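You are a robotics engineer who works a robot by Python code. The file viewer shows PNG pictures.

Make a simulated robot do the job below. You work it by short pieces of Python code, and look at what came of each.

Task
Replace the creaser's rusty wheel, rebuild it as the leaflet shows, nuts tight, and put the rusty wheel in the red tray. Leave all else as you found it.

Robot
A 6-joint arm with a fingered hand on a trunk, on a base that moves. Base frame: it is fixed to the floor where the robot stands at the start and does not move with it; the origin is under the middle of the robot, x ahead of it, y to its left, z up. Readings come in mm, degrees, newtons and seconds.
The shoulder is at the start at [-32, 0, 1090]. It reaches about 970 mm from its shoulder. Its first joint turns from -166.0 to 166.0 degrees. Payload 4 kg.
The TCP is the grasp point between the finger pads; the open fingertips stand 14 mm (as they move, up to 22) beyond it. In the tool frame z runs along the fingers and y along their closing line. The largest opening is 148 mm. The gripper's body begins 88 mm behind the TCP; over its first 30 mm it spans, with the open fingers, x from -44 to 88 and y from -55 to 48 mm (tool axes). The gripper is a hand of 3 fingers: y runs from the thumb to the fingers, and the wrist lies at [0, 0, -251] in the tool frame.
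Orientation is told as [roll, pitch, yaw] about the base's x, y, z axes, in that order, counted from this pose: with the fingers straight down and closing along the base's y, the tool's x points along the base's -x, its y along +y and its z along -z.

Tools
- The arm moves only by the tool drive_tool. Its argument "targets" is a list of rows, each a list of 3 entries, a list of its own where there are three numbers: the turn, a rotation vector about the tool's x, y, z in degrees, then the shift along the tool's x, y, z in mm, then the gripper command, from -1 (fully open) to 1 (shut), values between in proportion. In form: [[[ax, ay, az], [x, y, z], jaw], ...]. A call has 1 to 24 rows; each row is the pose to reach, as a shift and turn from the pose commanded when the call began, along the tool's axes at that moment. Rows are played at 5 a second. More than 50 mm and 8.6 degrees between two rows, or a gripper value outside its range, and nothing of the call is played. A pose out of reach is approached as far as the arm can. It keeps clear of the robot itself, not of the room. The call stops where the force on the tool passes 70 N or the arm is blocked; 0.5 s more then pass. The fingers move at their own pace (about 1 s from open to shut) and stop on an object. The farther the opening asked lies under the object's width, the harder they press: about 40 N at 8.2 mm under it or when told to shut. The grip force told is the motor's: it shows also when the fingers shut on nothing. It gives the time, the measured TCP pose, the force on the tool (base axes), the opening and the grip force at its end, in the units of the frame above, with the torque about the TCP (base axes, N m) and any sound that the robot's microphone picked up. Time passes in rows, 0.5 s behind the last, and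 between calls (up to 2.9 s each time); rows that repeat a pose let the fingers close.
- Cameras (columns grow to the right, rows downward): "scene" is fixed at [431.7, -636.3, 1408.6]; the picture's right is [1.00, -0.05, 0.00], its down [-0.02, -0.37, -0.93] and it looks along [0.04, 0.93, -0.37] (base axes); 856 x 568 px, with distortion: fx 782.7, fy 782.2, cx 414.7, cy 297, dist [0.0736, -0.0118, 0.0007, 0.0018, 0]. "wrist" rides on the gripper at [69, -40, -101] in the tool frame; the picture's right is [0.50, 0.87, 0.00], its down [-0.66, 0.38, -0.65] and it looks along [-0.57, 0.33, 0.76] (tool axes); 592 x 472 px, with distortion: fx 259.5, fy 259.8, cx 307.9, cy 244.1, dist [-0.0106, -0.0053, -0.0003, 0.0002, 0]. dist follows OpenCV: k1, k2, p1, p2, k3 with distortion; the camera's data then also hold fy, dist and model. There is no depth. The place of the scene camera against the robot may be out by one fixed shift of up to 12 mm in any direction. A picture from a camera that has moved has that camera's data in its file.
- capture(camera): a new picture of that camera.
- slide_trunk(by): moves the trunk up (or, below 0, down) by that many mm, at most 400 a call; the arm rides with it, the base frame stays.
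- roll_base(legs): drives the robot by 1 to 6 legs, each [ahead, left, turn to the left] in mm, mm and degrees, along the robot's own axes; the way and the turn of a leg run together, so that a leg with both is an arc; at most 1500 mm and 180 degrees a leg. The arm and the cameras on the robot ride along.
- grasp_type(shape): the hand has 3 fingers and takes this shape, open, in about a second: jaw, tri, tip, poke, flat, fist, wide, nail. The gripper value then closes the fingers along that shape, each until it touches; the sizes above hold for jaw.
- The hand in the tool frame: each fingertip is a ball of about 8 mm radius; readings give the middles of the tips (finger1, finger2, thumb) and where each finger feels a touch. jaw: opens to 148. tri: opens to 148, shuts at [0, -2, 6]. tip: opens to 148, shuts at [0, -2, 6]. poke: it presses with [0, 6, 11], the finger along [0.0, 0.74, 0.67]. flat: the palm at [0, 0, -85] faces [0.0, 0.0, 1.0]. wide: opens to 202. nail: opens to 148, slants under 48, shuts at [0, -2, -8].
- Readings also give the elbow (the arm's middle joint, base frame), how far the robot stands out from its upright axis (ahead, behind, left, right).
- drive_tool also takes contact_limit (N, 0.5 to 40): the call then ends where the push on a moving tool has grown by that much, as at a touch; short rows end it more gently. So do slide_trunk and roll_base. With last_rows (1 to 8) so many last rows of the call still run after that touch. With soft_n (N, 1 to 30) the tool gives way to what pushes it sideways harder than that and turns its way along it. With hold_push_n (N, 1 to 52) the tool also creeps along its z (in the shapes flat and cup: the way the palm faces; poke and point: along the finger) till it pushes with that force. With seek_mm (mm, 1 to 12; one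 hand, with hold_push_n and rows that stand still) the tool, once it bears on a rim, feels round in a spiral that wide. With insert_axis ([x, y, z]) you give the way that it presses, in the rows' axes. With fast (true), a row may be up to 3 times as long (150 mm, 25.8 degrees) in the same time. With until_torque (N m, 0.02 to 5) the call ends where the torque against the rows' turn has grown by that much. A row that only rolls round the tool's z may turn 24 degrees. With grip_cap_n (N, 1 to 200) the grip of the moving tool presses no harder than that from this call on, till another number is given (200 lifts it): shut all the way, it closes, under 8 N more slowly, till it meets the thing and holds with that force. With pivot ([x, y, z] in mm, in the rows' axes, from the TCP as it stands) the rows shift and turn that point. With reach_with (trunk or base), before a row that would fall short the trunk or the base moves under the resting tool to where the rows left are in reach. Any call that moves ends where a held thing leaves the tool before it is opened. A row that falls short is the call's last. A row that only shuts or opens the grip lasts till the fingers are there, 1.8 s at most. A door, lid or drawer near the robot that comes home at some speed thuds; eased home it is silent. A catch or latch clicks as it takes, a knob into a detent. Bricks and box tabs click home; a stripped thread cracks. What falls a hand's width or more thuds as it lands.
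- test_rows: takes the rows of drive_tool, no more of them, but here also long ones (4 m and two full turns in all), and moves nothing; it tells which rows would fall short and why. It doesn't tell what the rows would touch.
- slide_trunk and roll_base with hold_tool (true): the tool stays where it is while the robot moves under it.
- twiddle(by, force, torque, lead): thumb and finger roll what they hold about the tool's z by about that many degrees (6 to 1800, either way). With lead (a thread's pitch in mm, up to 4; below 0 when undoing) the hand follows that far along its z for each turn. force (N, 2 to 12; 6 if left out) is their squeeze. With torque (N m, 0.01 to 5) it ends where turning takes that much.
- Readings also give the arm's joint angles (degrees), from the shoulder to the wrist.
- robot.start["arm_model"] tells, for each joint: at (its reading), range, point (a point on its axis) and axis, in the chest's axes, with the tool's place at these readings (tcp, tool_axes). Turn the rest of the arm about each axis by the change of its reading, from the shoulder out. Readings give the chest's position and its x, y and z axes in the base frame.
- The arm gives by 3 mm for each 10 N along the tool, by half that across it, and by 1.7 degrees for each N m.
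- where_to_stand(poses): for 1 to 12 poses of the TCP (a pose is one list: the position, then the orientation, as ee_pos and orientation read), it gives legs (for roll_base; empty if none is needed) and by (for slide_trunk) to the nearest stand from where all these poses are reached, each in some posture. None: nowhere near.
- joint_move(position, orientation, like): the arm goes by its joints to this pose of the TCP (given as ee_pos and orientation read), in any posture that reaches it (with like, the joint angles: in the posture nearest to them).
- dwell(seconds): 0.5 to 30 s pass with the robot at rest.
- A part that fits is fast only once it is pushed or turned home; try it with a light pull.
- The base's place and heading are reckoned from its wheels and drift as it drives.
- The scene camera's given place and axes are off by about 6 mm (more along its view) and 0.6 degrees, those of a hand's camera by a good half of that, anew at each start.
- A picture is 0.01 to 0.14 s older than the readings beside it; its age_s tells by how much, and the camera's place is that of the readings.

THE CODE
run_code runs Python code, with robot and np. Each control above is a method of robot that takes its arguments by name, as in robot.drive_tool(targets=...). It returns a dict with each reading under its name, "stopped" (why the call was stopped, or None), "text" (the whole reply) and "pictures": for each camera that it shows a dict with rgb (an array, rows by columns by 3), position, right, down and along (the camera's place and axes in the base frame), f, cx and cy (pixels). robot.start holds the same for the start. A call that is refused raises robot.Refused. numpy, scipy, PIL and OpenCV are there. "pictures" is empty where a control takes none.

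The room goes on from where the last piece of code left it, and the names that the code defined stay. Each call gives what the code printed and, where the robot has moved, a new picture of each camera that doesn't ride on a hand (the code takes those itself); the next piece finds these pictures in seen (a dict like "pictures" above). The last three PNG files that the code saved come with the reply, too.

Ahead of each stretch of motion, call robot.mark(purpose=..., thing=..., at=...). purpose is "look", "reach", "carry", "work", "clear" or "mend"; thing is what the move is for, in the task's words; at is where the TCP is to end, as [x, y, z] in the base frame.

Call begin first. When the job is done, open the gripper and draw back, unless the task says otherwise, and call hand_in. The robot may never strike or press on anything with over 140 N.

Request:
begin()

```text
The code runs in /workdir/runs/start0.
clock: 0.0
ee_pos: [339.2, -222.3, 1155.7]
orientation: [0.0, -0.1, 0.0]
force: [-0.5, 0.0, -0.3]
torque: [0.01, 0.0, -0.01]
grip_width: 147.7
grip_force: 0.0
shape: jaw
fingertips: [[71.2, 40.9, 5.7], [-70.8, 41.4, 5.9], [-0.6, -82.0, 6.0]]
joint angles: [35.3, 0.2, 0.0, 96.5, 5.4, 75.8, -126.3]
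elbow: [57.7, -23.7, 1455.9]
trunk travel left (down, up): [-242.0, 75.0]
robot x, y, heading: [3.0, -1.1, -0.2]
stands out: [422.0, 296.0, 357.0, 314.0]
chest position: [-60.9, 0.9, 1094.4]
chest axes: [[0.9872, 0.0, -0.1592], [0.0, 1.0, 0.0], [0.1592, 0.0, 0.9872]]
at 0 s; pictures: scene
```

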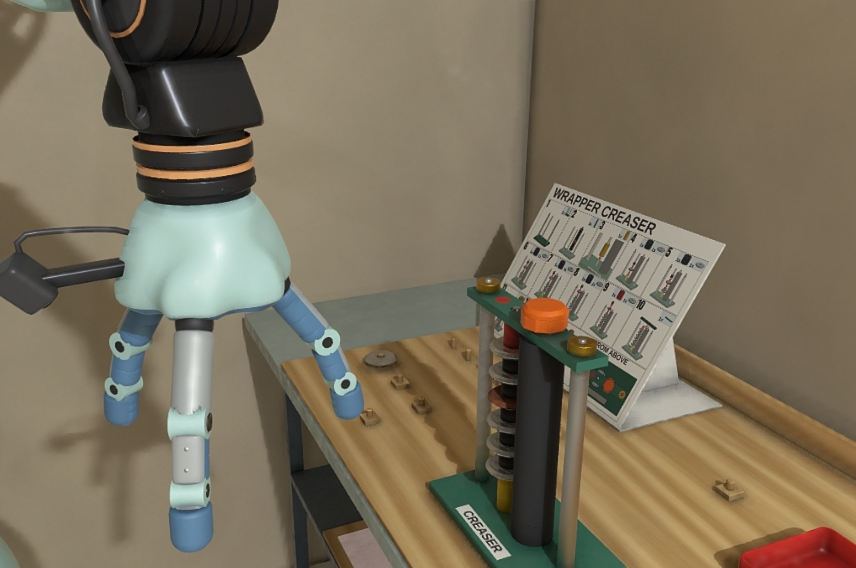

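```python
import cv2, json
from PIL import Image
print({k:v for k,v in robot.start.items() if k not in('pictures',)})
s=robot.capture(camera='scene'); w=robot.capture(camera='wrist')
ps=s['pictures']['scene']; pw=w['pictures']['wrist']
print({k:v for k,v in ps.items() if k!='rgb'}); print({k:v for k,v in pw.items() if k!='rgb'})
Image.fromarray(pw['rgb']).resize((1184,944),Image.LANCZOS).save('w.png')
Image.fromarray(ps['rgb']).crop((440,160,760,568)).resize((1280,1632),Image.LANCZOS).save('s.png')
```

```text
{'stopped': None, 'text': 'clock: 0.0\nee_pos: [339.2, -222.3, 1155.7]\norientation: [0.0, -0.1, 0.0]\nforce: [-0.5, 0.0, -0.3]\ntorque: [0.01, 0.0, -0.01]\ngrip_width: 147.7\ngrip_force: 0.0\nshape: jaw\nfingertips: [[71.2, 40.9, 5.7], [-70.8, 41.4, 5.9], [-0.6, -82.0, 6.0]]\njoint angles: [35.3, 0.2, 0.0, 96.5, 5.4, 75.8, -126.3]\nelbow: [57.7, -23.7, 1455.9]\ntrunk travel left (down, up): [-242.0, 75.0]\nrobot x, y, heading: [3.0, -1.1, -0.2]\nstands out: [422.0, 296.0, 357.0, 314.0]\nchest position: [-60.9, 0.9, 1094.4]\nchest axes: [[0.9872, 0.0, -0.1592], [0.0, 1.0, 0.0], [0.1592, 0.0, 0.9872]]', 'clock': 0.0, 'ee_pos': [339.2, -222.3, 1155.7], 'orientation': [0.0, -0.1, 0.0], 'force': [-0.5, 0.0, -0.3], 'torque': [0.01, 0.0, -0.01], 'grip_width': 147.7, 'grip_force': 0.0, 'shape': 'jaw', 'fingertips': [[71.2, 40.9, 5.7], [-70.8, 41.4, 5.9], [-0.6, -82.0, 6.0]], 'joint angles': [35.3, 0.2, 0.0, 96.5, 5.4, 75.8, -126.3], 'elbow': [57.7, -23.7, 1455.9], 'trunk travel left (down, up)': [-242.0, 75.0], 'robot x, y, heading': [3.0, -1.1, -0.2], 'stands out': [422.0, 296.0, 357.0, 314.0], 'chest position': [-60.9, 0.9, 1094.4], 'chest axes': [[0.9872, 0.0, -0.1592], [0.0, 1.0, 0.0], [0.1592, 0.0, 0.9872]], 'arm_model': {'at': [35.26, 0.2, 0.0, 96.55, 5.44, 75.81,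 -126.25], 'range': [[-164.0, 164.0], [-84.0, 118.0], [0.0, 0.0], [2.0, 147.0], [-164.0, 164.0], [-115.0, 115.0], [-172.0, 172.0]], 'point': [[30.0, 0.0, -167.5], [30.0, 0.0, 0.0], [30.3, -0.2, 112.3], [62.1, -22.7, 374.3], [155.5, -88.7, 399.0], [346.0, -223.4, 371.4], [357.2, -223.4, 302.3]], 'axis': [[0.0, 0.0, -1.0], [0.5772, 0.8166, 0.0], [0.0, 0.0, 0.0], [0.5772, 0.8166, 0.0], [0.8109, -0.5732, -0.1176], [0.5837, 0.8065, 0.0941], [0.1591, 0.0, -0.9873]], 'slides': [False, False, False, False, False, False, False], 'tcp': [385.9, -223.4, 123.9], 'tool_axes': [[-0.9873, -0.0001, -0.1591], [-0.0001, 1.0, 0.0], [0.1591, 0.0, -0.9873]]}}
{'position': array([ 431.7, -636.3, 1408.6]), 'right': array([ 0.9989, -0.0474,  0.    ]), 'down': array([-0.0176, -0.3704, -0.9287]), 'along': array([ 0.044 ,  0.9277, -0.3708]), 'f': 782.7, 'cx': 414.7, 'cy': 297.0, 'fy': 782.2, 'dist': array([ 0.0736, -0.0118,  0.0007,  0.0018,  0.    ]), 'model': 'radial', 'age_s': 0.043}
{'position': array([ 269.7, -262.4, 1256.4]), 'right': array([-4.994e-01,  8.664e-01, -3.000e-04]), 'down': array([0.6565, 0.3786, 0.6524]), 'along': array([ 0.5654,  0.3257, -0.7578]), 'f': 259.5, 'cx': 307.9, 'cy': 244.1, 'fy': 259.8, 'dist': array([-0.0106, -0.0053, -0.0003,  0.0002,  0.    ]), 'model': 'radial', 'age_s': 0.036}
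at 0 s; pictures: w.png, s.png
```

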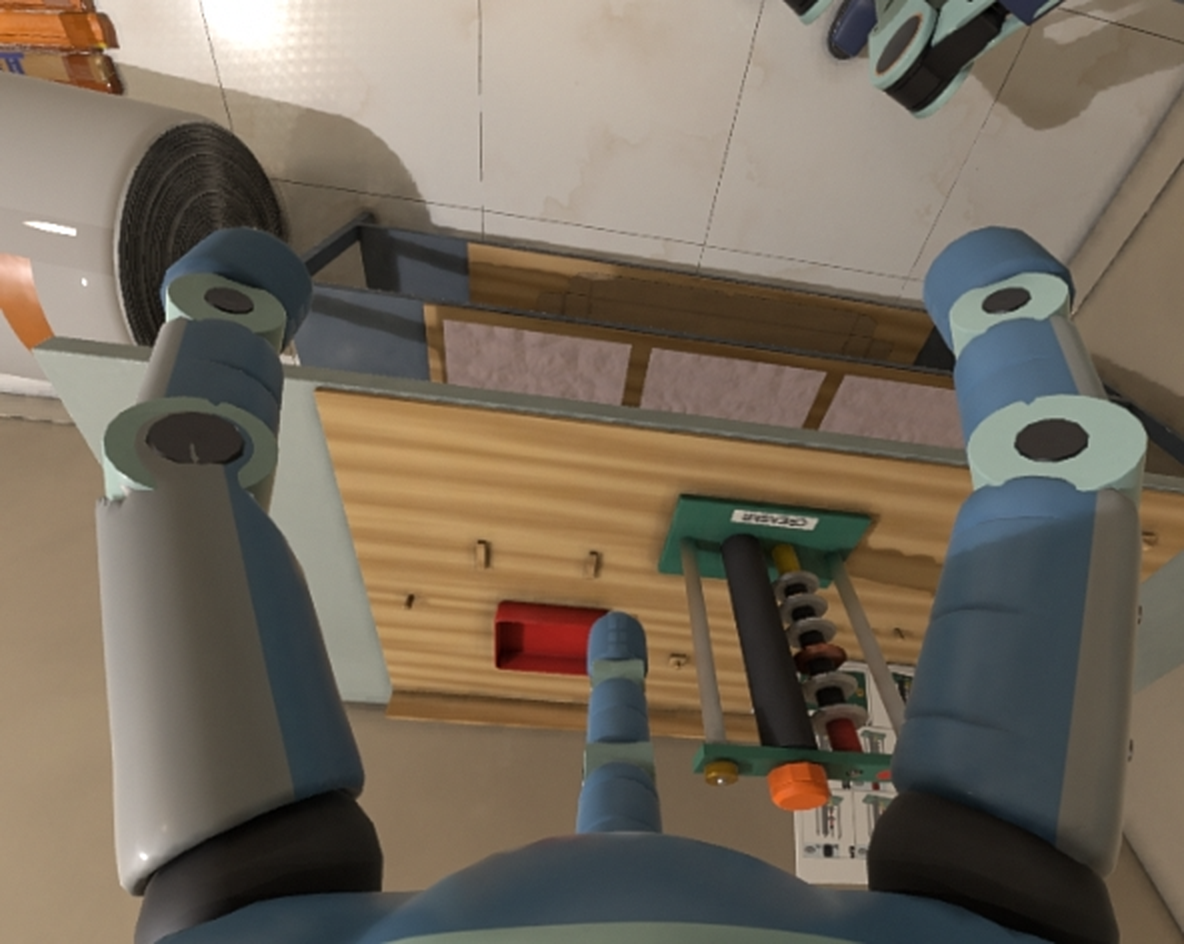

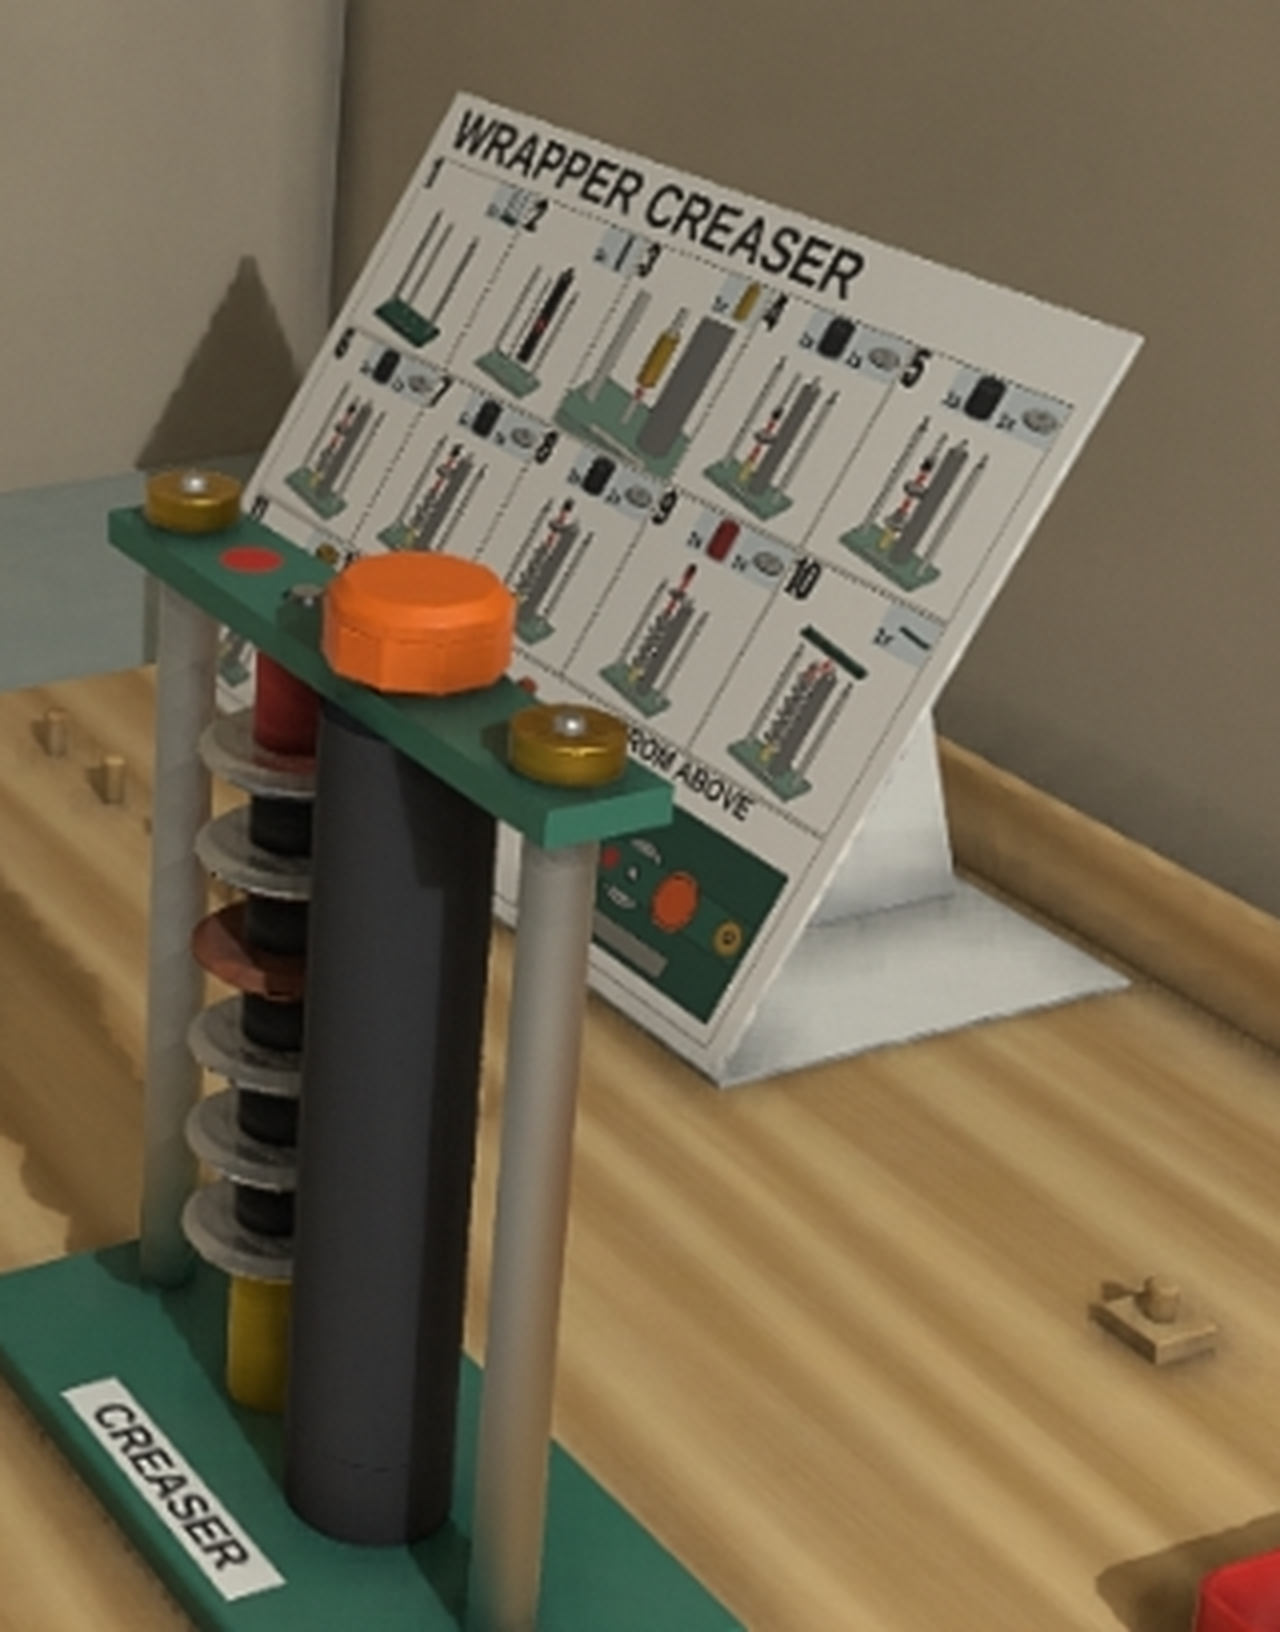

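```python
from scipy.spatial.transform import Rotation as Rot
def Kof(p): return np.array([[p['f'],0,p['cx']],[0,p.get('fy',p['f']),p['cy']],[0,0,1.]])
def Rof(p):
    M=np.array([p['right'],p['down'],p['along']],float)
    u,_,vt=np.linalg.svd(M); return u@vt
def ray(p,u,v):
    n=cv2.undistortPoints(np.array([[[u,v]]],float),Kof(p),np.array(p['dist'],float))[0,0]
    d=Rof(p).T@np.array([n[0],n[1],1.]); return np.array(p['position'],float),d/np.linalg.norm(d)
def proj(p,X):
    X=np.atleast_2d(np.array(X,float)); Xc=(Rof(p)@(X-p['position']).T).T
    uv,_=cv2.projectPoints(Xc,np.zeros(3),np.zeros(3),Kof(p),np.array(p['dist'],float)); return uv[:,0].squeeze()
def onz(p,u,v,z):
    o,d=ray(p,u,v); return o+d*(z-o[2])/d[2]
def tri(*obs):
    A=np.zeros((3,3));b=np.zeros(3);rs=[]
    for p,u,v in obs:
        o,d=ray(p,u,v);M=np.eye(3)-np.outer(d,d);A+=M;b+=M@o;rs.append((o,M))
    X=np.linalg.solve(A,b); return X,[round(float(np.linalg.norm(M@(X-o))),1) for o,M in rs]
def cap(cam,n=1):
    ps_=[robot.capture(camera=cam)['pictures'][cam] for _ in range(n)]
    p=dict(ps_[-1]); p['rgb']=np.mean([q['rgb'].astype(float) for q in ps_],0).round().astype(np.uint8); return p
def crop(p,box,s,name,grid=0,pts=None):
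    x0,y0,x1,y1=box
    im=cv2.resize(p['rgb'][y0:y1,x0:x1],None,fx=s,fy=s,interpolation=cv2.INTER_CUBIC).copy()
    if grid:
        for x in range((x0//grid+1)*grid,x1,grid):
            X=int((x-x0+.5)*s); cv2.line(im,(X,0),(X,8),(0,255,255),1); cv2.putText(im,str(x),(X-12,20),0,.4,(0,255,255),1)
        for y in range((y0//grid+1)*grid,y1,grid):
            Y=int((y-y0+.5)*s); cv2.line(im,(0,Y),(8,Y),(0,255,255),1); cv2.putText(im,str(y),(10,Y+4),0,.4,(0,255,255),1)
    if pts is not None:
        for u,v in np.atleast_2d(pts): cv2.circle(im,(int(round((u-x0+.5)*s-.5)),int(round((v-y0+.5)*s-.5))),1,(255,0,255),-1)
    Image.fromarray(im).save(name)
S0=cap('scene',8); W0=cap('wrist',8)
print(np.abs(S0['rgb'].astype(int)-ps['rgb']).mean())
crop(S0,(340,310,500,440),8,'a.png',10)
crop(S0,(455,265,625,425),8,'b.png',10)
crop(W0,(320,235,470,450),6,'c.png',10)
```

```text
0.607426588346277
at 0 s; pictures: a.png, b.png, c.png
```

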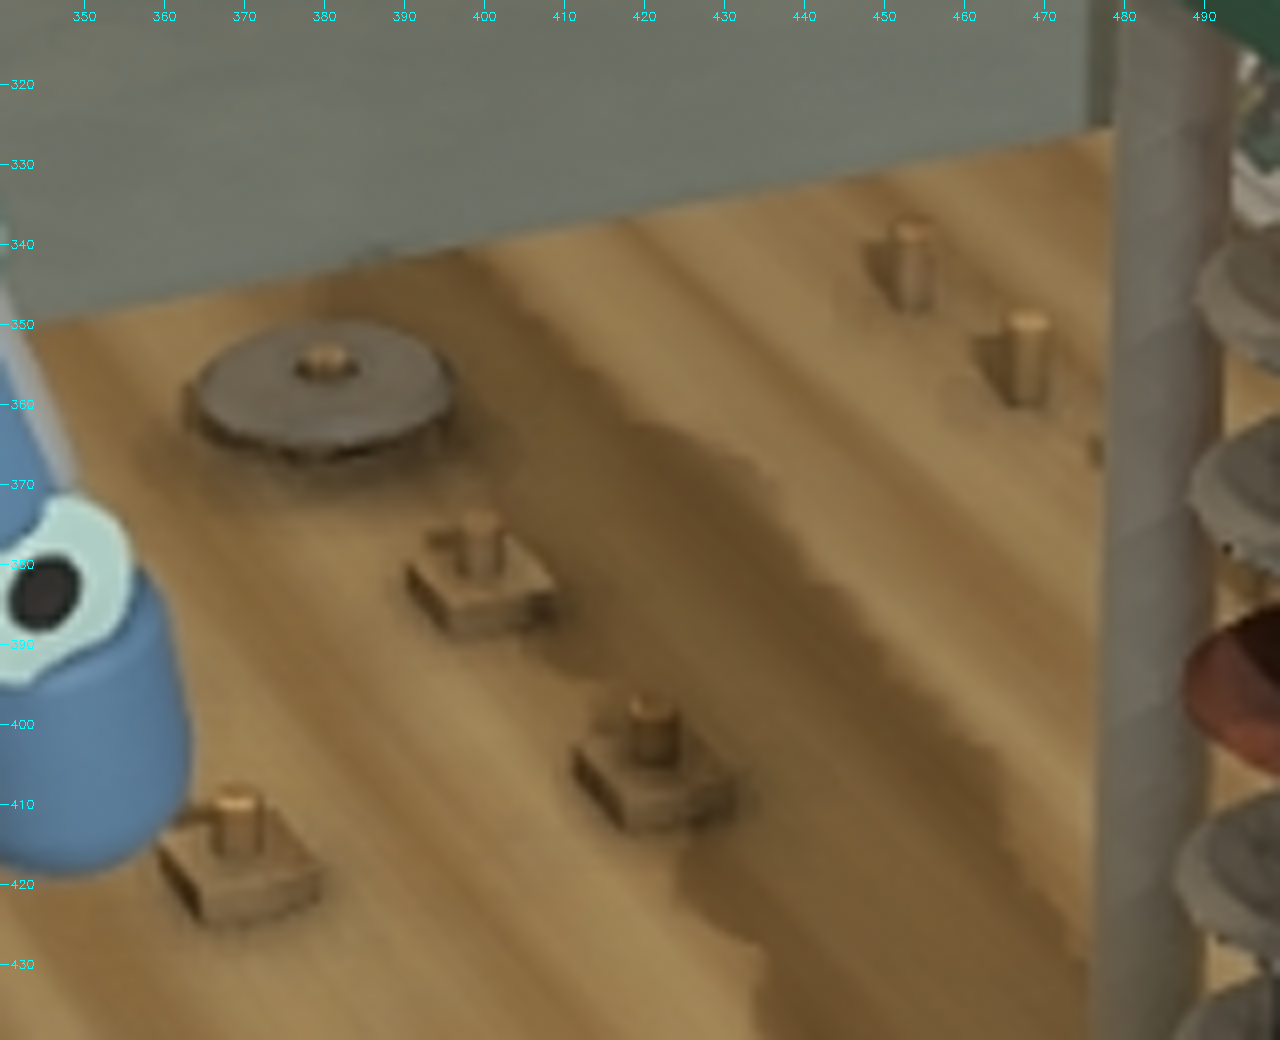

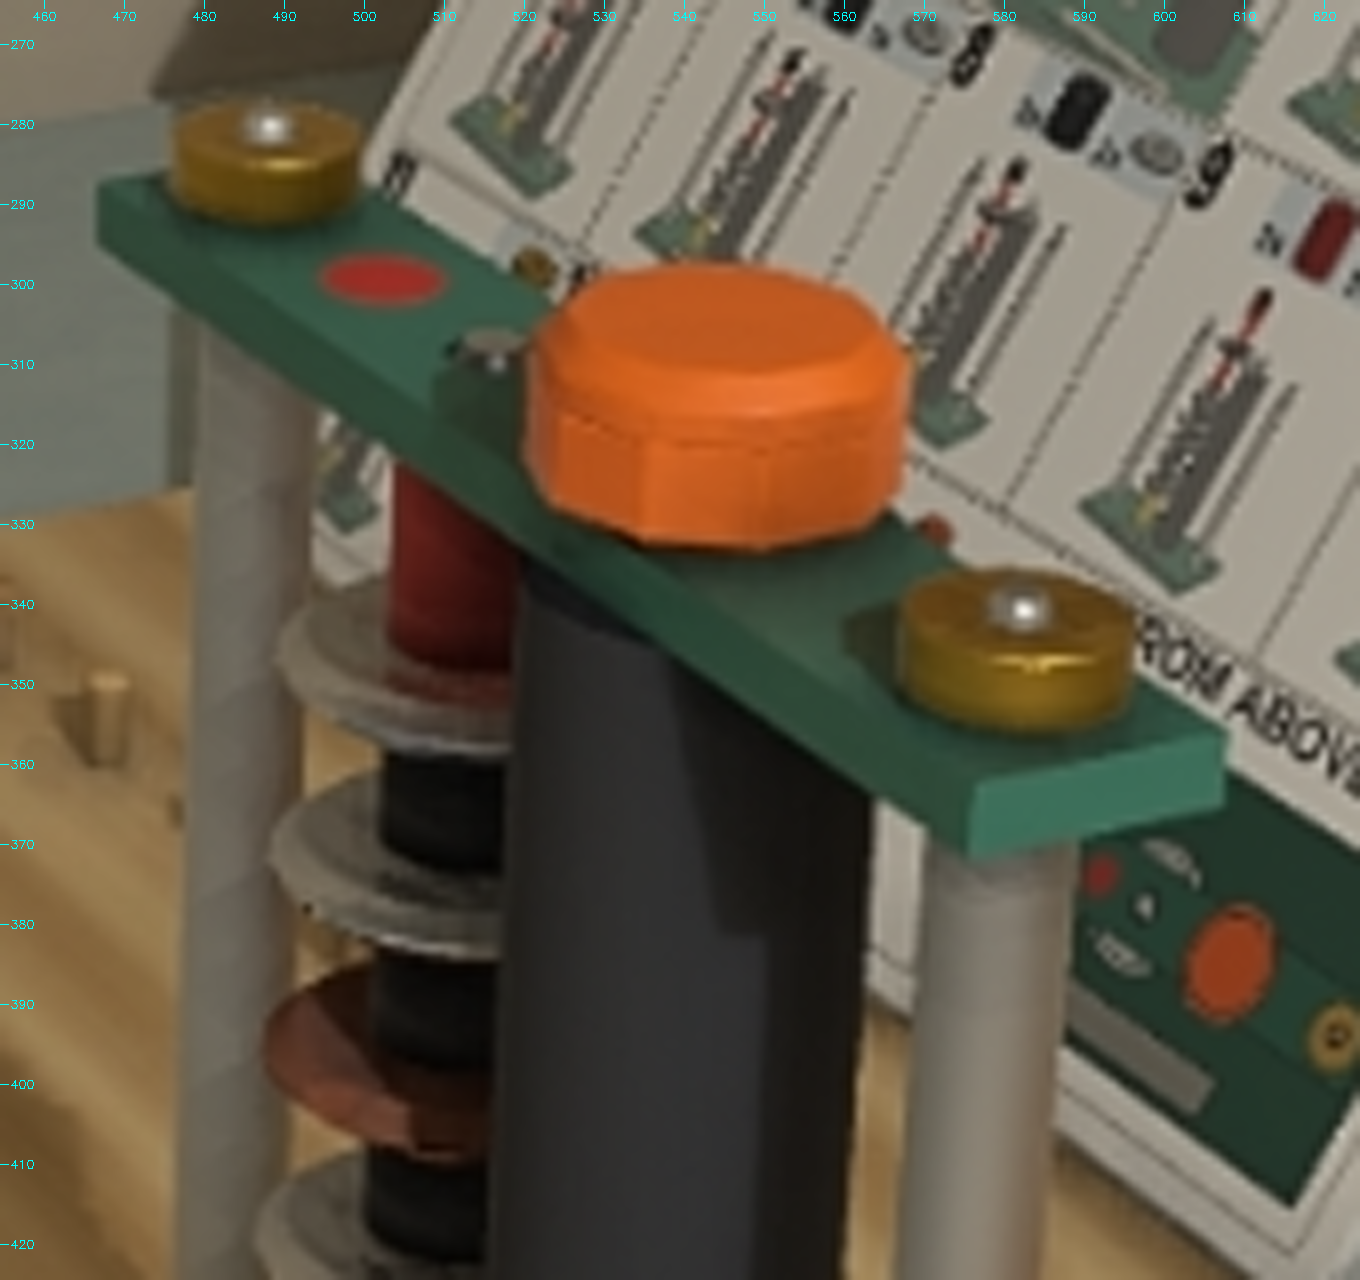

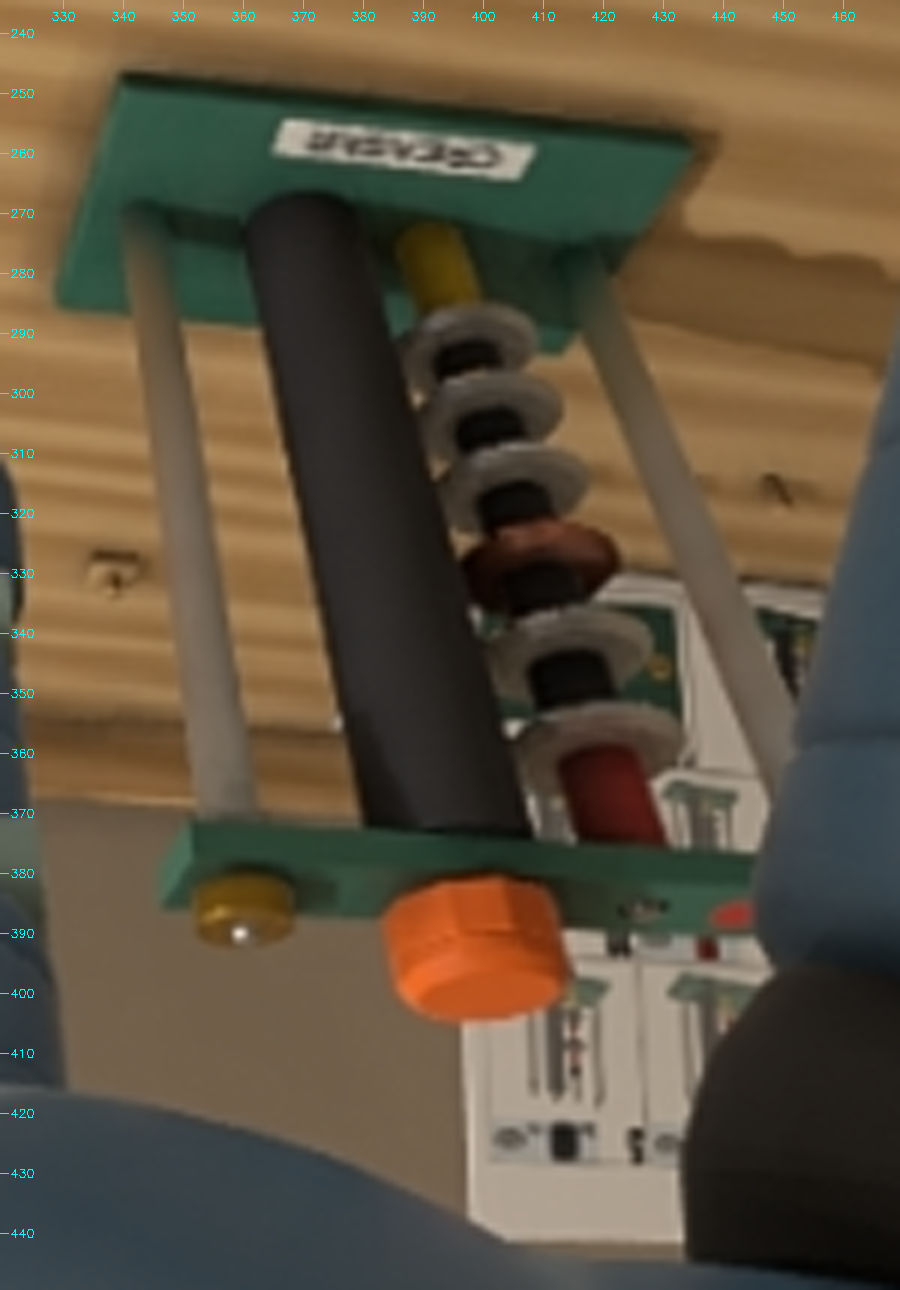

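```python
np.set_printoptions(precision=1,suppress=True)
print('nutR top',tri((S0,582.3,340.5),(W0,359.5,390)))
print('knob top',tri((S0,544,305),(W0,399.5,399)))
print('shaft top',tri((S0,516,308),(W0,426.5,386.5)))
print('red dot',tri((S0,502,299.5),(W0,442,387)))
print('plate near corner top',tri((S0,576,362.5),(W0,351,379)))
print('plate far corner top',tri((S0,607.5,356),(W0,345.5,385.5)))
print('base corner',tri((S0,427,483),(W0,435,259)))
print('peg',tri((S0,730,481),(W0,338.5,332)))
crop(S0,(400,430,856,568),3,'a.png',20)
crop(W0,(150,170,592,400),3,'c.png',20)
src=np.float32([[555,183],[725.5,244],[620,431],[470,340]])
```

```text
nutR top (array([ 624.6,   39.8, 1090.7]), [0.3, 0.3])
knob top (array([ 599.3,  100.5, 1102.4]), [0.4, 0.4])
shaft top (array([ 580.5,  152.9, 1078.7]), [0.7, 0.7])
red dot (array([ 568.9,  178.5, 1078.7]), [0.7, 0.7])
plate near corner top (array([ 613.5,   15.4, 1080.9]), [1.4, 1.4])
plate far corner top (array([ 646.9,   29.3, 1078.6]), [0.0, 0.0])
base corner (array([488.1, 209.7, 814.7]), [1.4, 1.4])
peg (array([873. , 198.4, 813.5]), [1.3, 1.3])
at 0 s; pictures: a.png, c.png
```

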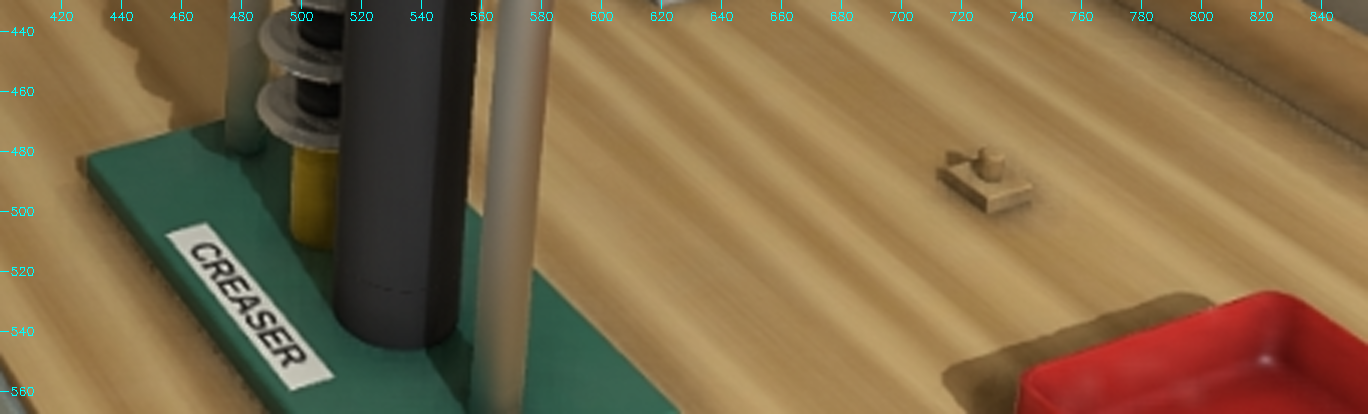

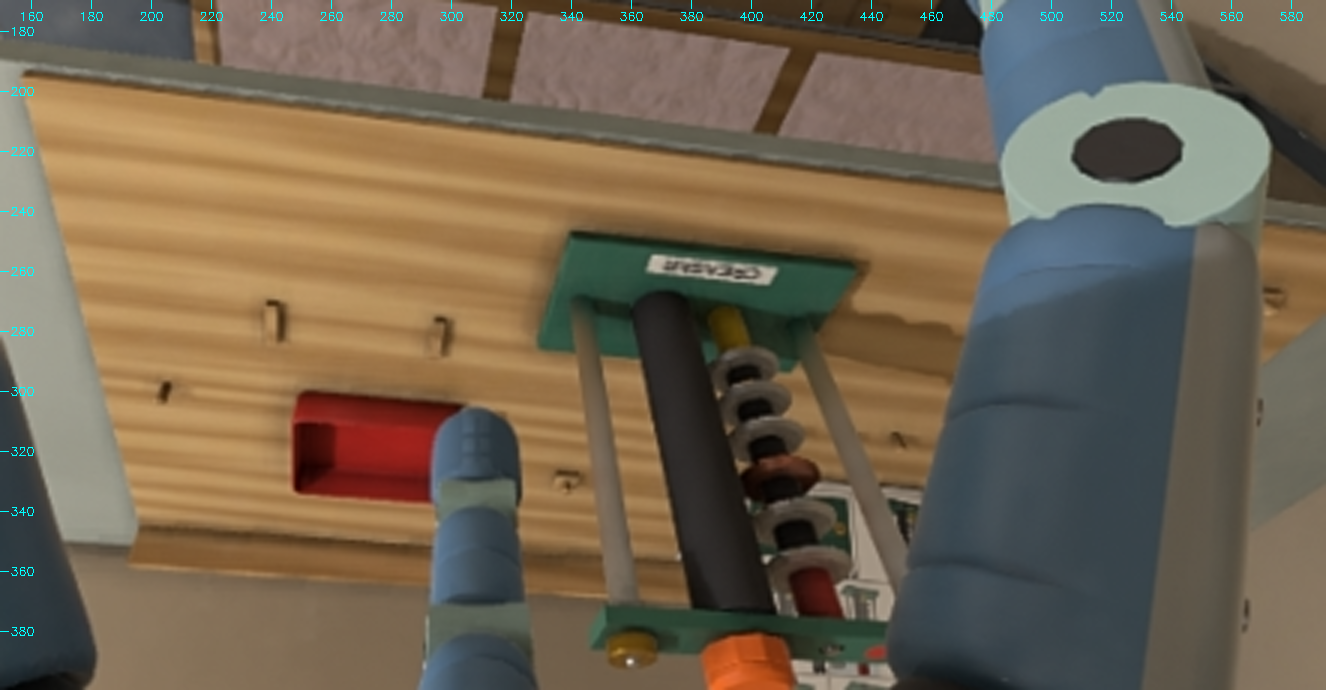

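```python
for z in (795,800,805):
  print('z',z)
  for n,(u,v) in dict(newwheel=(380,367),blk1=(400,385),blk2=(421,409),blk3=(369.5,421),peg1=(453.5,347.5),peg2=(467.5,359.5),knobblk=(729,494),woodcorner=(281,365)).items():
    print(' ',n,onz(S0,u,v,z))
  for n,(u,v) in dict(rail1=(241,276),rail2=(296,281),peg=(204,298),blk=(338.5,329),pegB=(448,314.5),trayA=(250,300),trayB=(248,332),woodc=(157,193),woodc2=(195,346),blkR=(574,268),basec=(340,246.5),basec2=(435,257)).items():
    print(' w',n,onz(W0,u,v,z))
print(tri((S0,369.5,409.5),(W0,576,271)),tri((S0,421,398),(W0,576,271)))
print('nutL',onz(S0,488,280.3,1090.7))
# leaflet
src=np.float32([[555,183],[725.5,244],[620,431],[475,345]])
# left edge direction from the picture
src=np.float32([[555,183],[725.5,244],[619.5,431],[471,340]])
H=cv2.getPerspectiveTransform(src,np.float32([[0,0],[1300,0],[1300,1300],[0,1300]]))
Image.fromarray(cv2.warpPerspective(S0['rgb'],H,(1300,1300),flags=cv2.INTER_CUBIC)).save('a.png')
```

```text
z 795
  newwheel [429.2 576.  795. ]
  blk1 [461.7 509.  795. ]
  blk2 [492.  429.2 795. ]
  blk3 [412.3 397.  795. ]
  peg1 [563.3 647.9 795. ]
  peg2 [583.3 597.9 795. ]
  knobblk [874.7 198.7 795. ]
  woodcorner [257.9 592.2 795. ]
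 w rail1 [ 797.5 -161.2  795. ]
 w rail2 [742.5 -26.7 795. ]
 w peg [ 939.2 -220.4  795. ]
 w blk [881.1 205.4 795. ]
 w pegB [646.1 452.1 795. ]
 w trayA [ 881.5 -102.7  795. ]
 w trayB [1046.8  -44.3  795. ]
 w woodc [ 648.3 -395.4  795. ]
 w woodc2 [1230.7 -173.8  795. ]
 w blkR [339.8 575.5 795. ]
 w basec [582.5   5.4 795. ]
 w basec2 [494.1 227.3 795. ]
z 800
  newwheel [429.2 566.1 800. ]
  blk1 [461.5 499.7 800. ]
  blk2 [491.5 420.5 800. ]
  blk3 [412.4 388.6 800. ]
  peg1 [562.2 637.4 800. ]
  peg2 [582.  587.8 800. ]
  knobblk [871.1 191.9 800. ]
  woodcorner [259.3 582.2 800. ]
 w rail1 [ 791.7 -162.3  800. ]
 w rail2 [737.4 -29.3 800. ]
 w peg [ 932.  -220.9  800. ]
 w blk [874.5 200.4 800. ]
 w pegB [642.  444.3 800. ]
 w trayA [ 874.9 -104.4  800. ]
 w trayB [1038.4  -46.7  800. ]
 w woodc [ 644.2 -393.9  800. ]
 w woodc2 [1220.3 -174.8  800. ]
 w blkR [339.1 566.5 800. ]
 w basec [579.1   2.5 800. ]
 w basec2 [491.7 222.  800. ]
z 805
  newwheel [429.3 556.2 805. ]
  blk1 [461.3 490.4 805. ]
  blk2 [491.  411.8 805. ]
  blk3 [412.6 380.2 805. ]
  peg1 [561.1 627.  805. ]
  peg2 [580.8 577.8 805. ]
  knobblk [867.5 185.1 805. ]
  woodcorner [260.7 572.2 805. ]
 w rail1 [ 786.  -163.4  805. ]
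 w rail2 [732.3 -31.8 805. ]
 w peg [ 924.7 -221.3  805. ]
 w blk [867.9 195.3 805. ]
 w pegB [637.9 436.6 805. ]
 w trayA [ 868.3 -106.1  805. ]
 w trayB [1030.  -49.  805.]
 w woodc [ 640.1 -392.5  805. ]
 w woodc2 [1209.9 -175.7  805. ]
 w blkR [338.3 557.4 805. ]
 w basec [575.7  -0.4 805. ]
 w basec2 [489.3 216.7 805. ]
(array([389.4, 953.5, 548.1]), [48.0, 48.0]) (array([ 649.5, 3783.9, -991.5]), [64.6, 64.6])
nutL [ 556.5  207.  1090.7]
at 0 s; pictures: a.png
```

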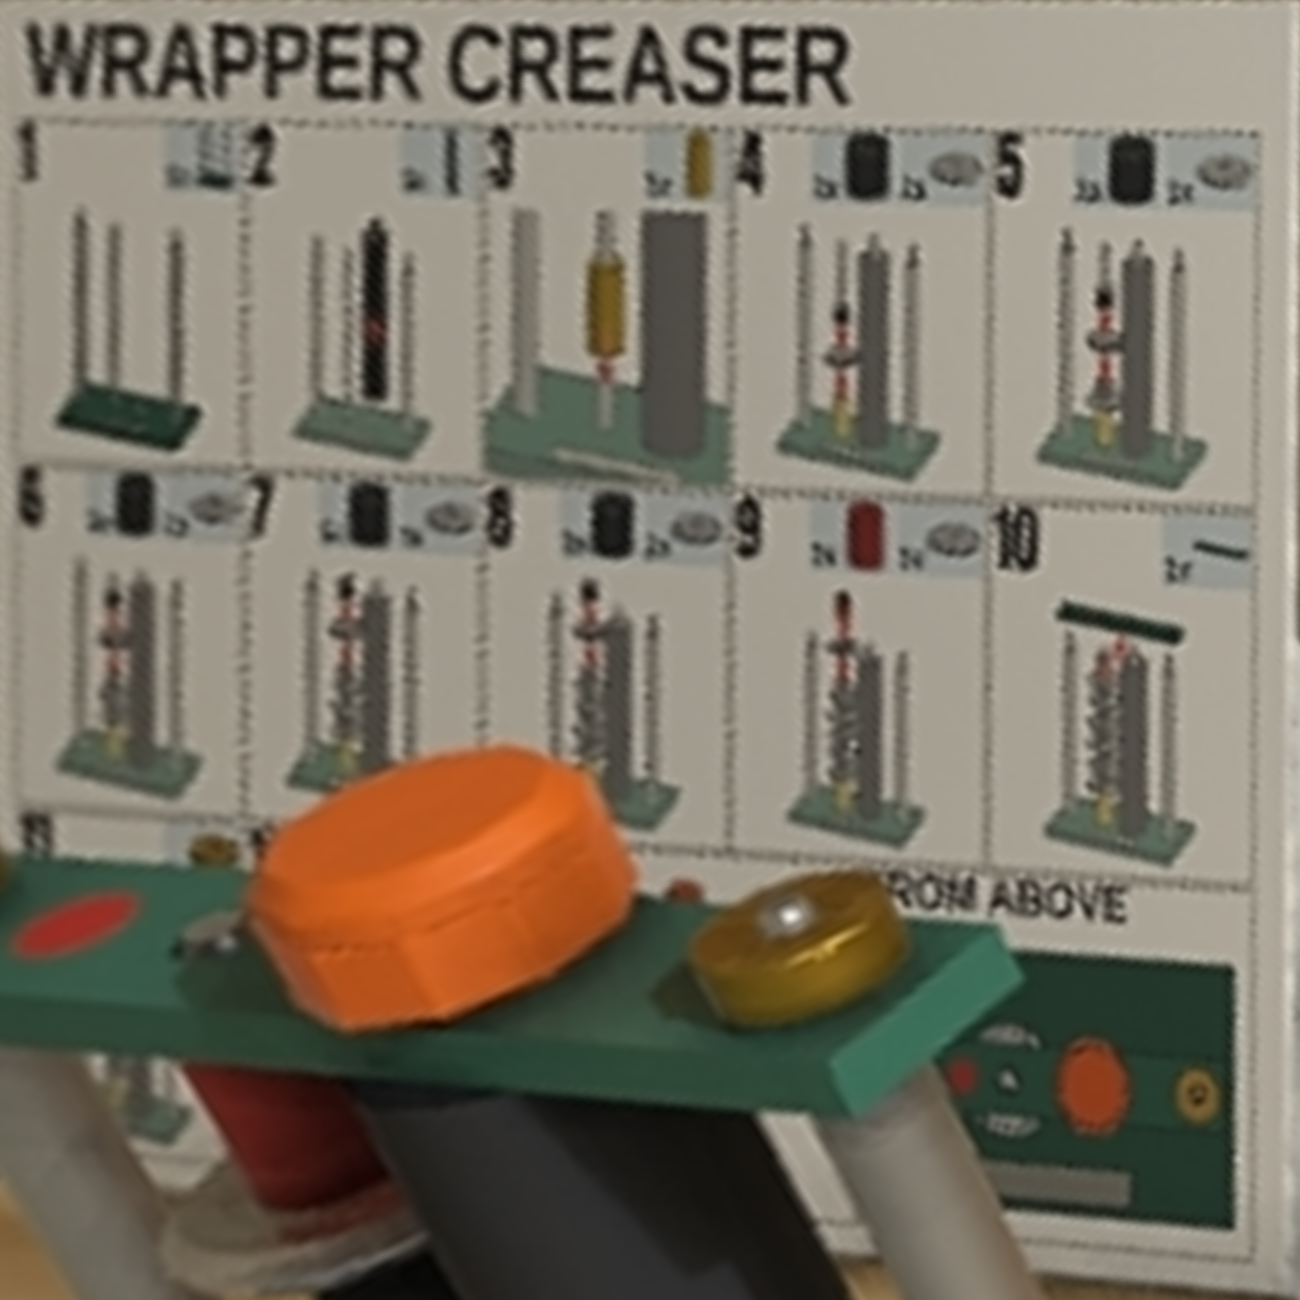

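```python
def zline(p,xy,v):
    zs=np.arange(780,1130,.1); uv=proj(p,np.c_[np.full_like(zs,xy[0]),np.full_like(zs,xy[1]),zs]); i=np.argmin(abs(uv[:,1]-v)); return zs[i],uv[i,0]
def mmpp(p,X): return (Rof(p)@(np.array(X)-p['position']))[2]/p['f']
sh=(580.5,152.9)
for u,v in [(488.7,346),(488.2,371),(487.2,396),(486.3,420),(486,442.5),(485.3,465)]:
    z,uc=zline(S0,sh,v); print(round(z,1),round(uc,1),'r',round((uc-u)*mmpp(S0,[*sh,z]),1))
z,uc=zline(S0,sh,335);print('red r',(uc-503.3)*mmpp(S0,[*sh,z]))
z,uc=zline(S0,sh,366);print('black r',(uc-502)*mmpp(S0,[*sh,z]))
print('knob d',(568.3-520.3)*mmpp(S0,[599,100,1090]),'nut d',(596-566.7)*mmpp(S0,[624,40,1085]),(499.5-475.7)*mmpp(S0,[556,207,1085]))
print('roller d',(561.5-517.5)*mmpp(S0,[599,100,1010]),'post d',(588-569)*mmpp(S0,[624,40,1040]))
print('newwheel d',(396-363.5)*mmpp(S0,[429,566,810]))
crop(S0,(470,320,600,560),6,'a.png',10)
crop(S0,(0,180,380,568),3,'b.png',20)
th=np.radians(22.2);U=np.array([np.cos(th),np.sin(th),0]);V=np.array([-np.sin(th),np.cos(th),0])
def B(u,v,z): return u*U+v*V+np.array([0,0,z])
for name,poses in dict(creaser=[[624,40,1085],[556,207,1085],[580,153,1130]],
   all=[[624,40,1085],[556,207,1085],[580,153,1130],[429,566,812],[871,192,820],[765,-95,820],[900,-10,850]],
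   near=[[624,40,1085],[556,207,1085],[580,153,1130],[429,566,812],[765,-95,820]]).items():
    print(name,robot.where_to_stand(poses=[p+[0,0,22] for p in poses]))
```

```text
1031.9 514.0 r 28.4
1000.6 512.8 r 28.0
968.5 511.6 r 28.1
936.9 510.4 r 28.1
906.6 509.3 r 27.5
875.6 508.2 r 27.4
red r 12.614550056525475
black r 12.52663050277306
knob d 49.58483537946161 nut d 28.294393559689876 27.602915163998446
roller d 47.12036849229795 post d 18.752957173124127
newwheel d 55.52361777689855
creaser {'stopped': None, 'text': 'legs: [[150.0, 0.0, 0.0]]\nby: 0.0', 'legs': [[150.0, 0.0, 0.0]], 'by': 0.0, 'pictures': {}}
all {'stopped': None, 'text': 'legs: [[225.0, 0.0, 0.0], [0.0, 0.0, 90.0]]\nby: 0.0', 'legs': [[225.0, 0.0, 0.0], [0.0, 0.0, 90.0]], 'by': 0.0, 'pictures': {}}
near {'stopped': None, 'text': 'legs: [[225.0, 0.0, 0.0]]\nby: 0.0', 'legs': [[225.0, 0.0, 0.0]], 'by': 0.0, 'pictures': {}}
at 0 s; pictures: scene, a.png, b.png
```

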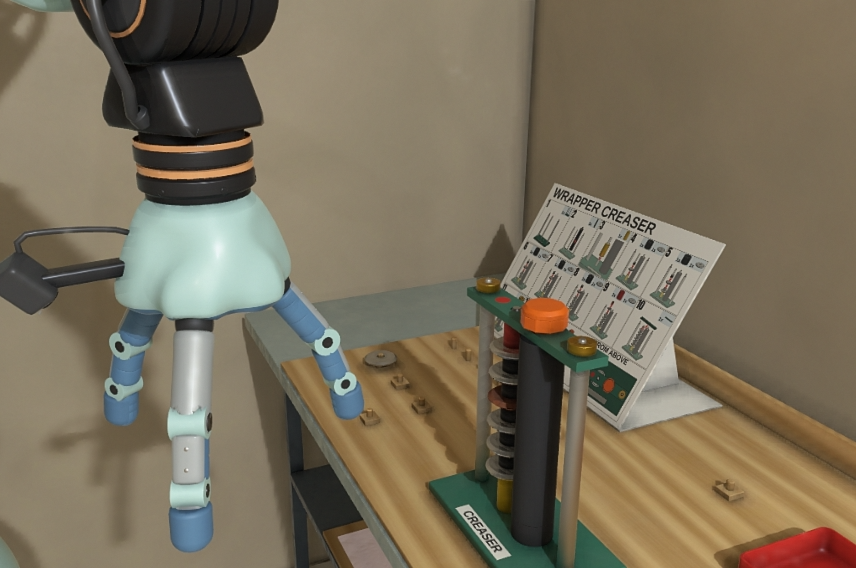

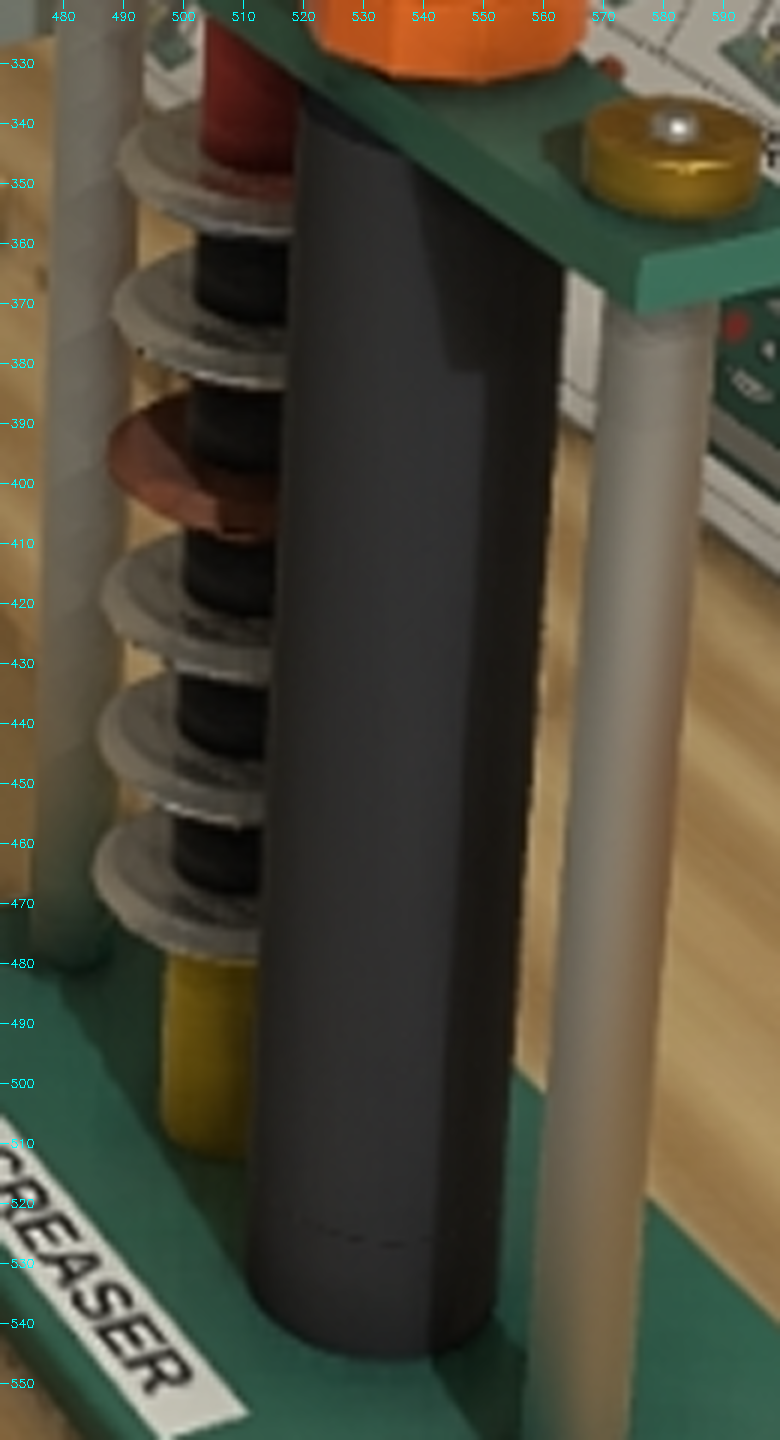

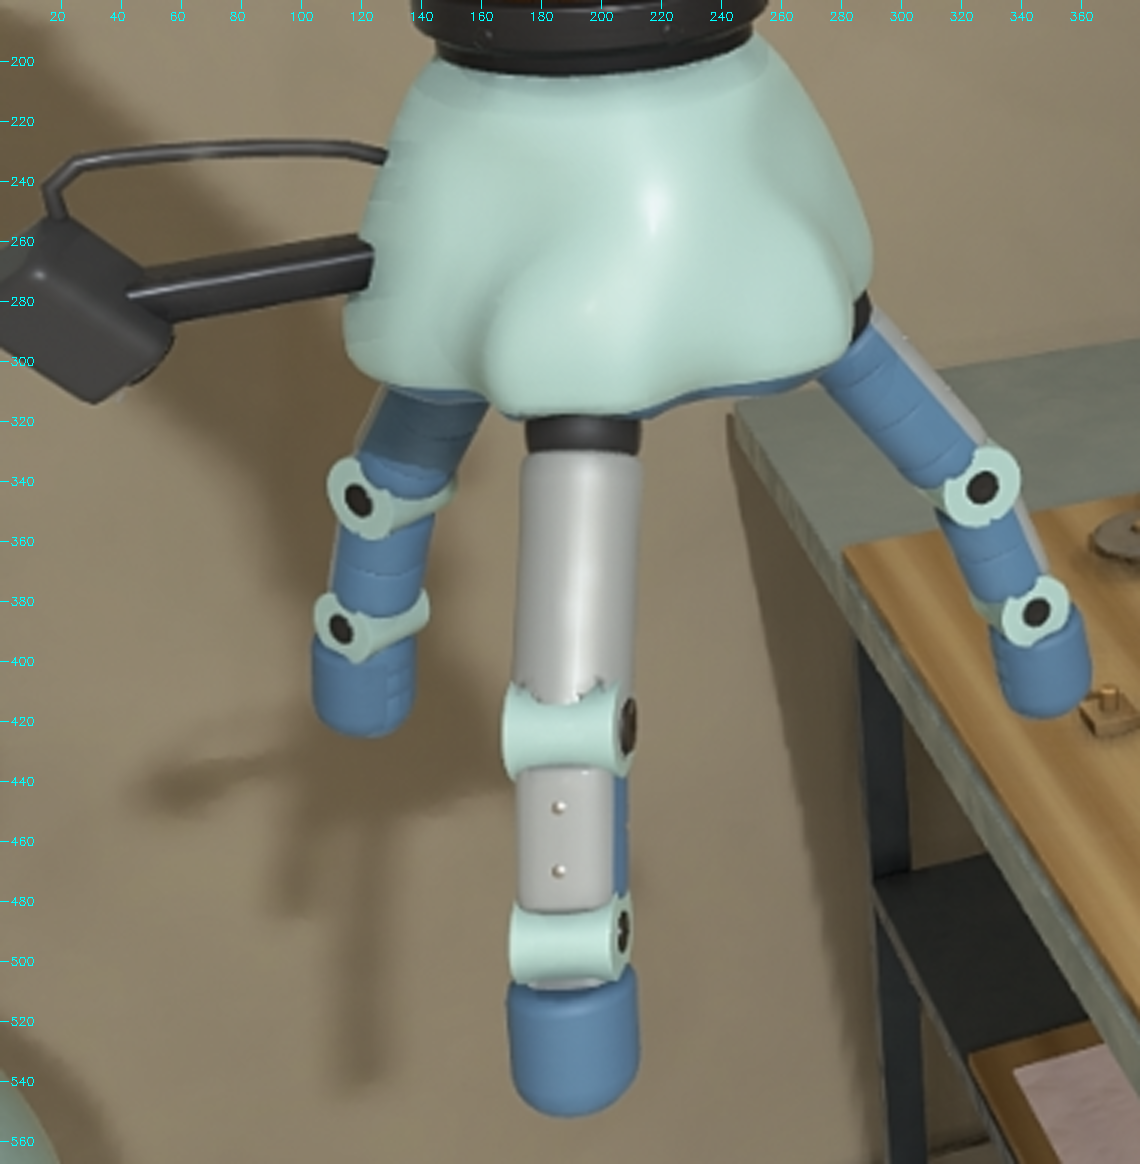

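```python
crop(W0,(380,0,592,110),6,'a.png',10)
for uv in [(455,57),(420,28),(515,12),(400,10)]:
    print(uv,[onz(W0,*uv,z) for z in (0,100,300,600)])
print('bench edge',[ (onz(W0,u,v,795)@U) for u,v in [(160,189),(300,207),(470,224)]])
print('shelf', [(onz(W0,u,v,z)@U) for u,v in [(190,113),(400,138)] for z in (100,200)],[(onz(W0,u,v,z)@U) for u,v in [(190,148),(400,171)] for z in (400,500)])
R0=np.diag([-1.,1,-1])
def Rrpy(o): return Rot.from_euler('xyz',o,degrees=True).as_matrix()@R0
def rpy(R): return Rot.from_matrix(R@R0).as_euler('xyz',degrees=True)
def Rz(a): return Rot.from_euler('z',a,degrees=True).as_matrix()
def Rdown(psi): return Rrpy([0,0,psi])
def Rpitch(psi,tilt,az=22.2):   # swing fingers from straight down toward azimuth az
    ax=np.array([np.sin(np.radians(az)),-np.cos(np.radians(az)),0]); return Rot.from_rotvec(ax*np.radians(tilt)).as_matrix()@Rdown(psi)
print(Rpitch(-7.8,90))
def stand_test(bu,bv,hd,poses):
    b=B(bu,bv,0); out=[]
    for p,R in poses:
        q=Rz(-hd)@(p-b)+np.array([3,-1.1,0]); r=robot.where_to_stand(poses=[list(map(float,q))+list(map(float,rpy(Rz(-hd)@R)))])
        out.append(('ok' if r['legs']==[] else 'X', r['by']))
    return out
poses=[(B(593,-199,1140),Rdown(-16)),(B(595,-78,1150),Rdown(-16)),(B(672,-377,820),Rdown(-68)),(B(611,362,820),Rdown(-16)),(B(578,-78,965),Rpitch(-7.8,90)),(B(578,-78,1110),Rpitch(-7.8,90)),(B(820,-330,840),Rpitch(-7.8,45,0)),(B(879,-151,830),Rdown(-16)),(B(761,168,830),Rdown(-16))]
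for st in [(60,-40,22),(100,-40,22),(140,-40,22)]:
    print(st,stand_test(*st,poses))
```

```text
(455, 57) [array([ 66.3, 294.5,   0. ]), array([ 82.5, 250.2, 100. ]), array([114.9, 161.5, 300. ]), array([163.4,  28.6, 600. ])]
(420, 28) [array([ 71.5, 108.2,   0. ]), array([ 87.3,  78.7, 100. ]), array([118.8,  19.7, 300. ]), array([166.1, -68.8, 600. ])]
(515, 12) [array([-144.1,  375.2,    0. ]), array([-111.1,  324.5,  100. ]), array([-45.3, 223. , 300. ]), array([ 53.5,  70.7, 600. ])]
(400, 10) [array([70.8,  8. ,  0. ]), array([ 86.6, -13.5, 100. ]), array([118.3, -56.6, 300. ]), array([ 165.8, -121.1,  600. ])]
bench edge [np.float64(440.742353066164), np.float64(445.17543508589404), np.float64(437.84686717458044)]
shelf [np.float64(498.0237235217699), np.float64(467.97686696178386), np.float64(478.674407904897), np.float64(450.30078859991545)] [np.float64(518.1822786298783), np.float64(475.2560287037003), np.float64(502.29086207899536), np.float64(461.2202189429718)]
[[-0.2 -0.3  0.9]
 [ 0.5  0.8  0.4]
 [-0.9  0.5 -0. ]]
(60, -40, 22) [('X', 0.0), ('X', 0.0), ('X', 0.0), ('X', 0.0), ('ok', 0.0), ('ok', 0.0), ('X', 0.0), ('X', 0.0), ('X', 0.0)]
(100, -40, 22) [('X', 0.0), ('X', 0.0), ('X', 0.0), ('X', 0.0), ('ok', 0.0), ('ok', -100.0), ('X', 0.0), ('X', 0.0), ('X', 0.0)]
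(140, -40, 22) [('X', 0.0), ('ok', 0.0), ('X', 0.0), ('X', 0.0), ('X', 0.0), ('X', 0.0), ('X', 0.0), ('X', 0.0), ('X', 0.0)]
at 0 s; pictures: scene, a.png
```

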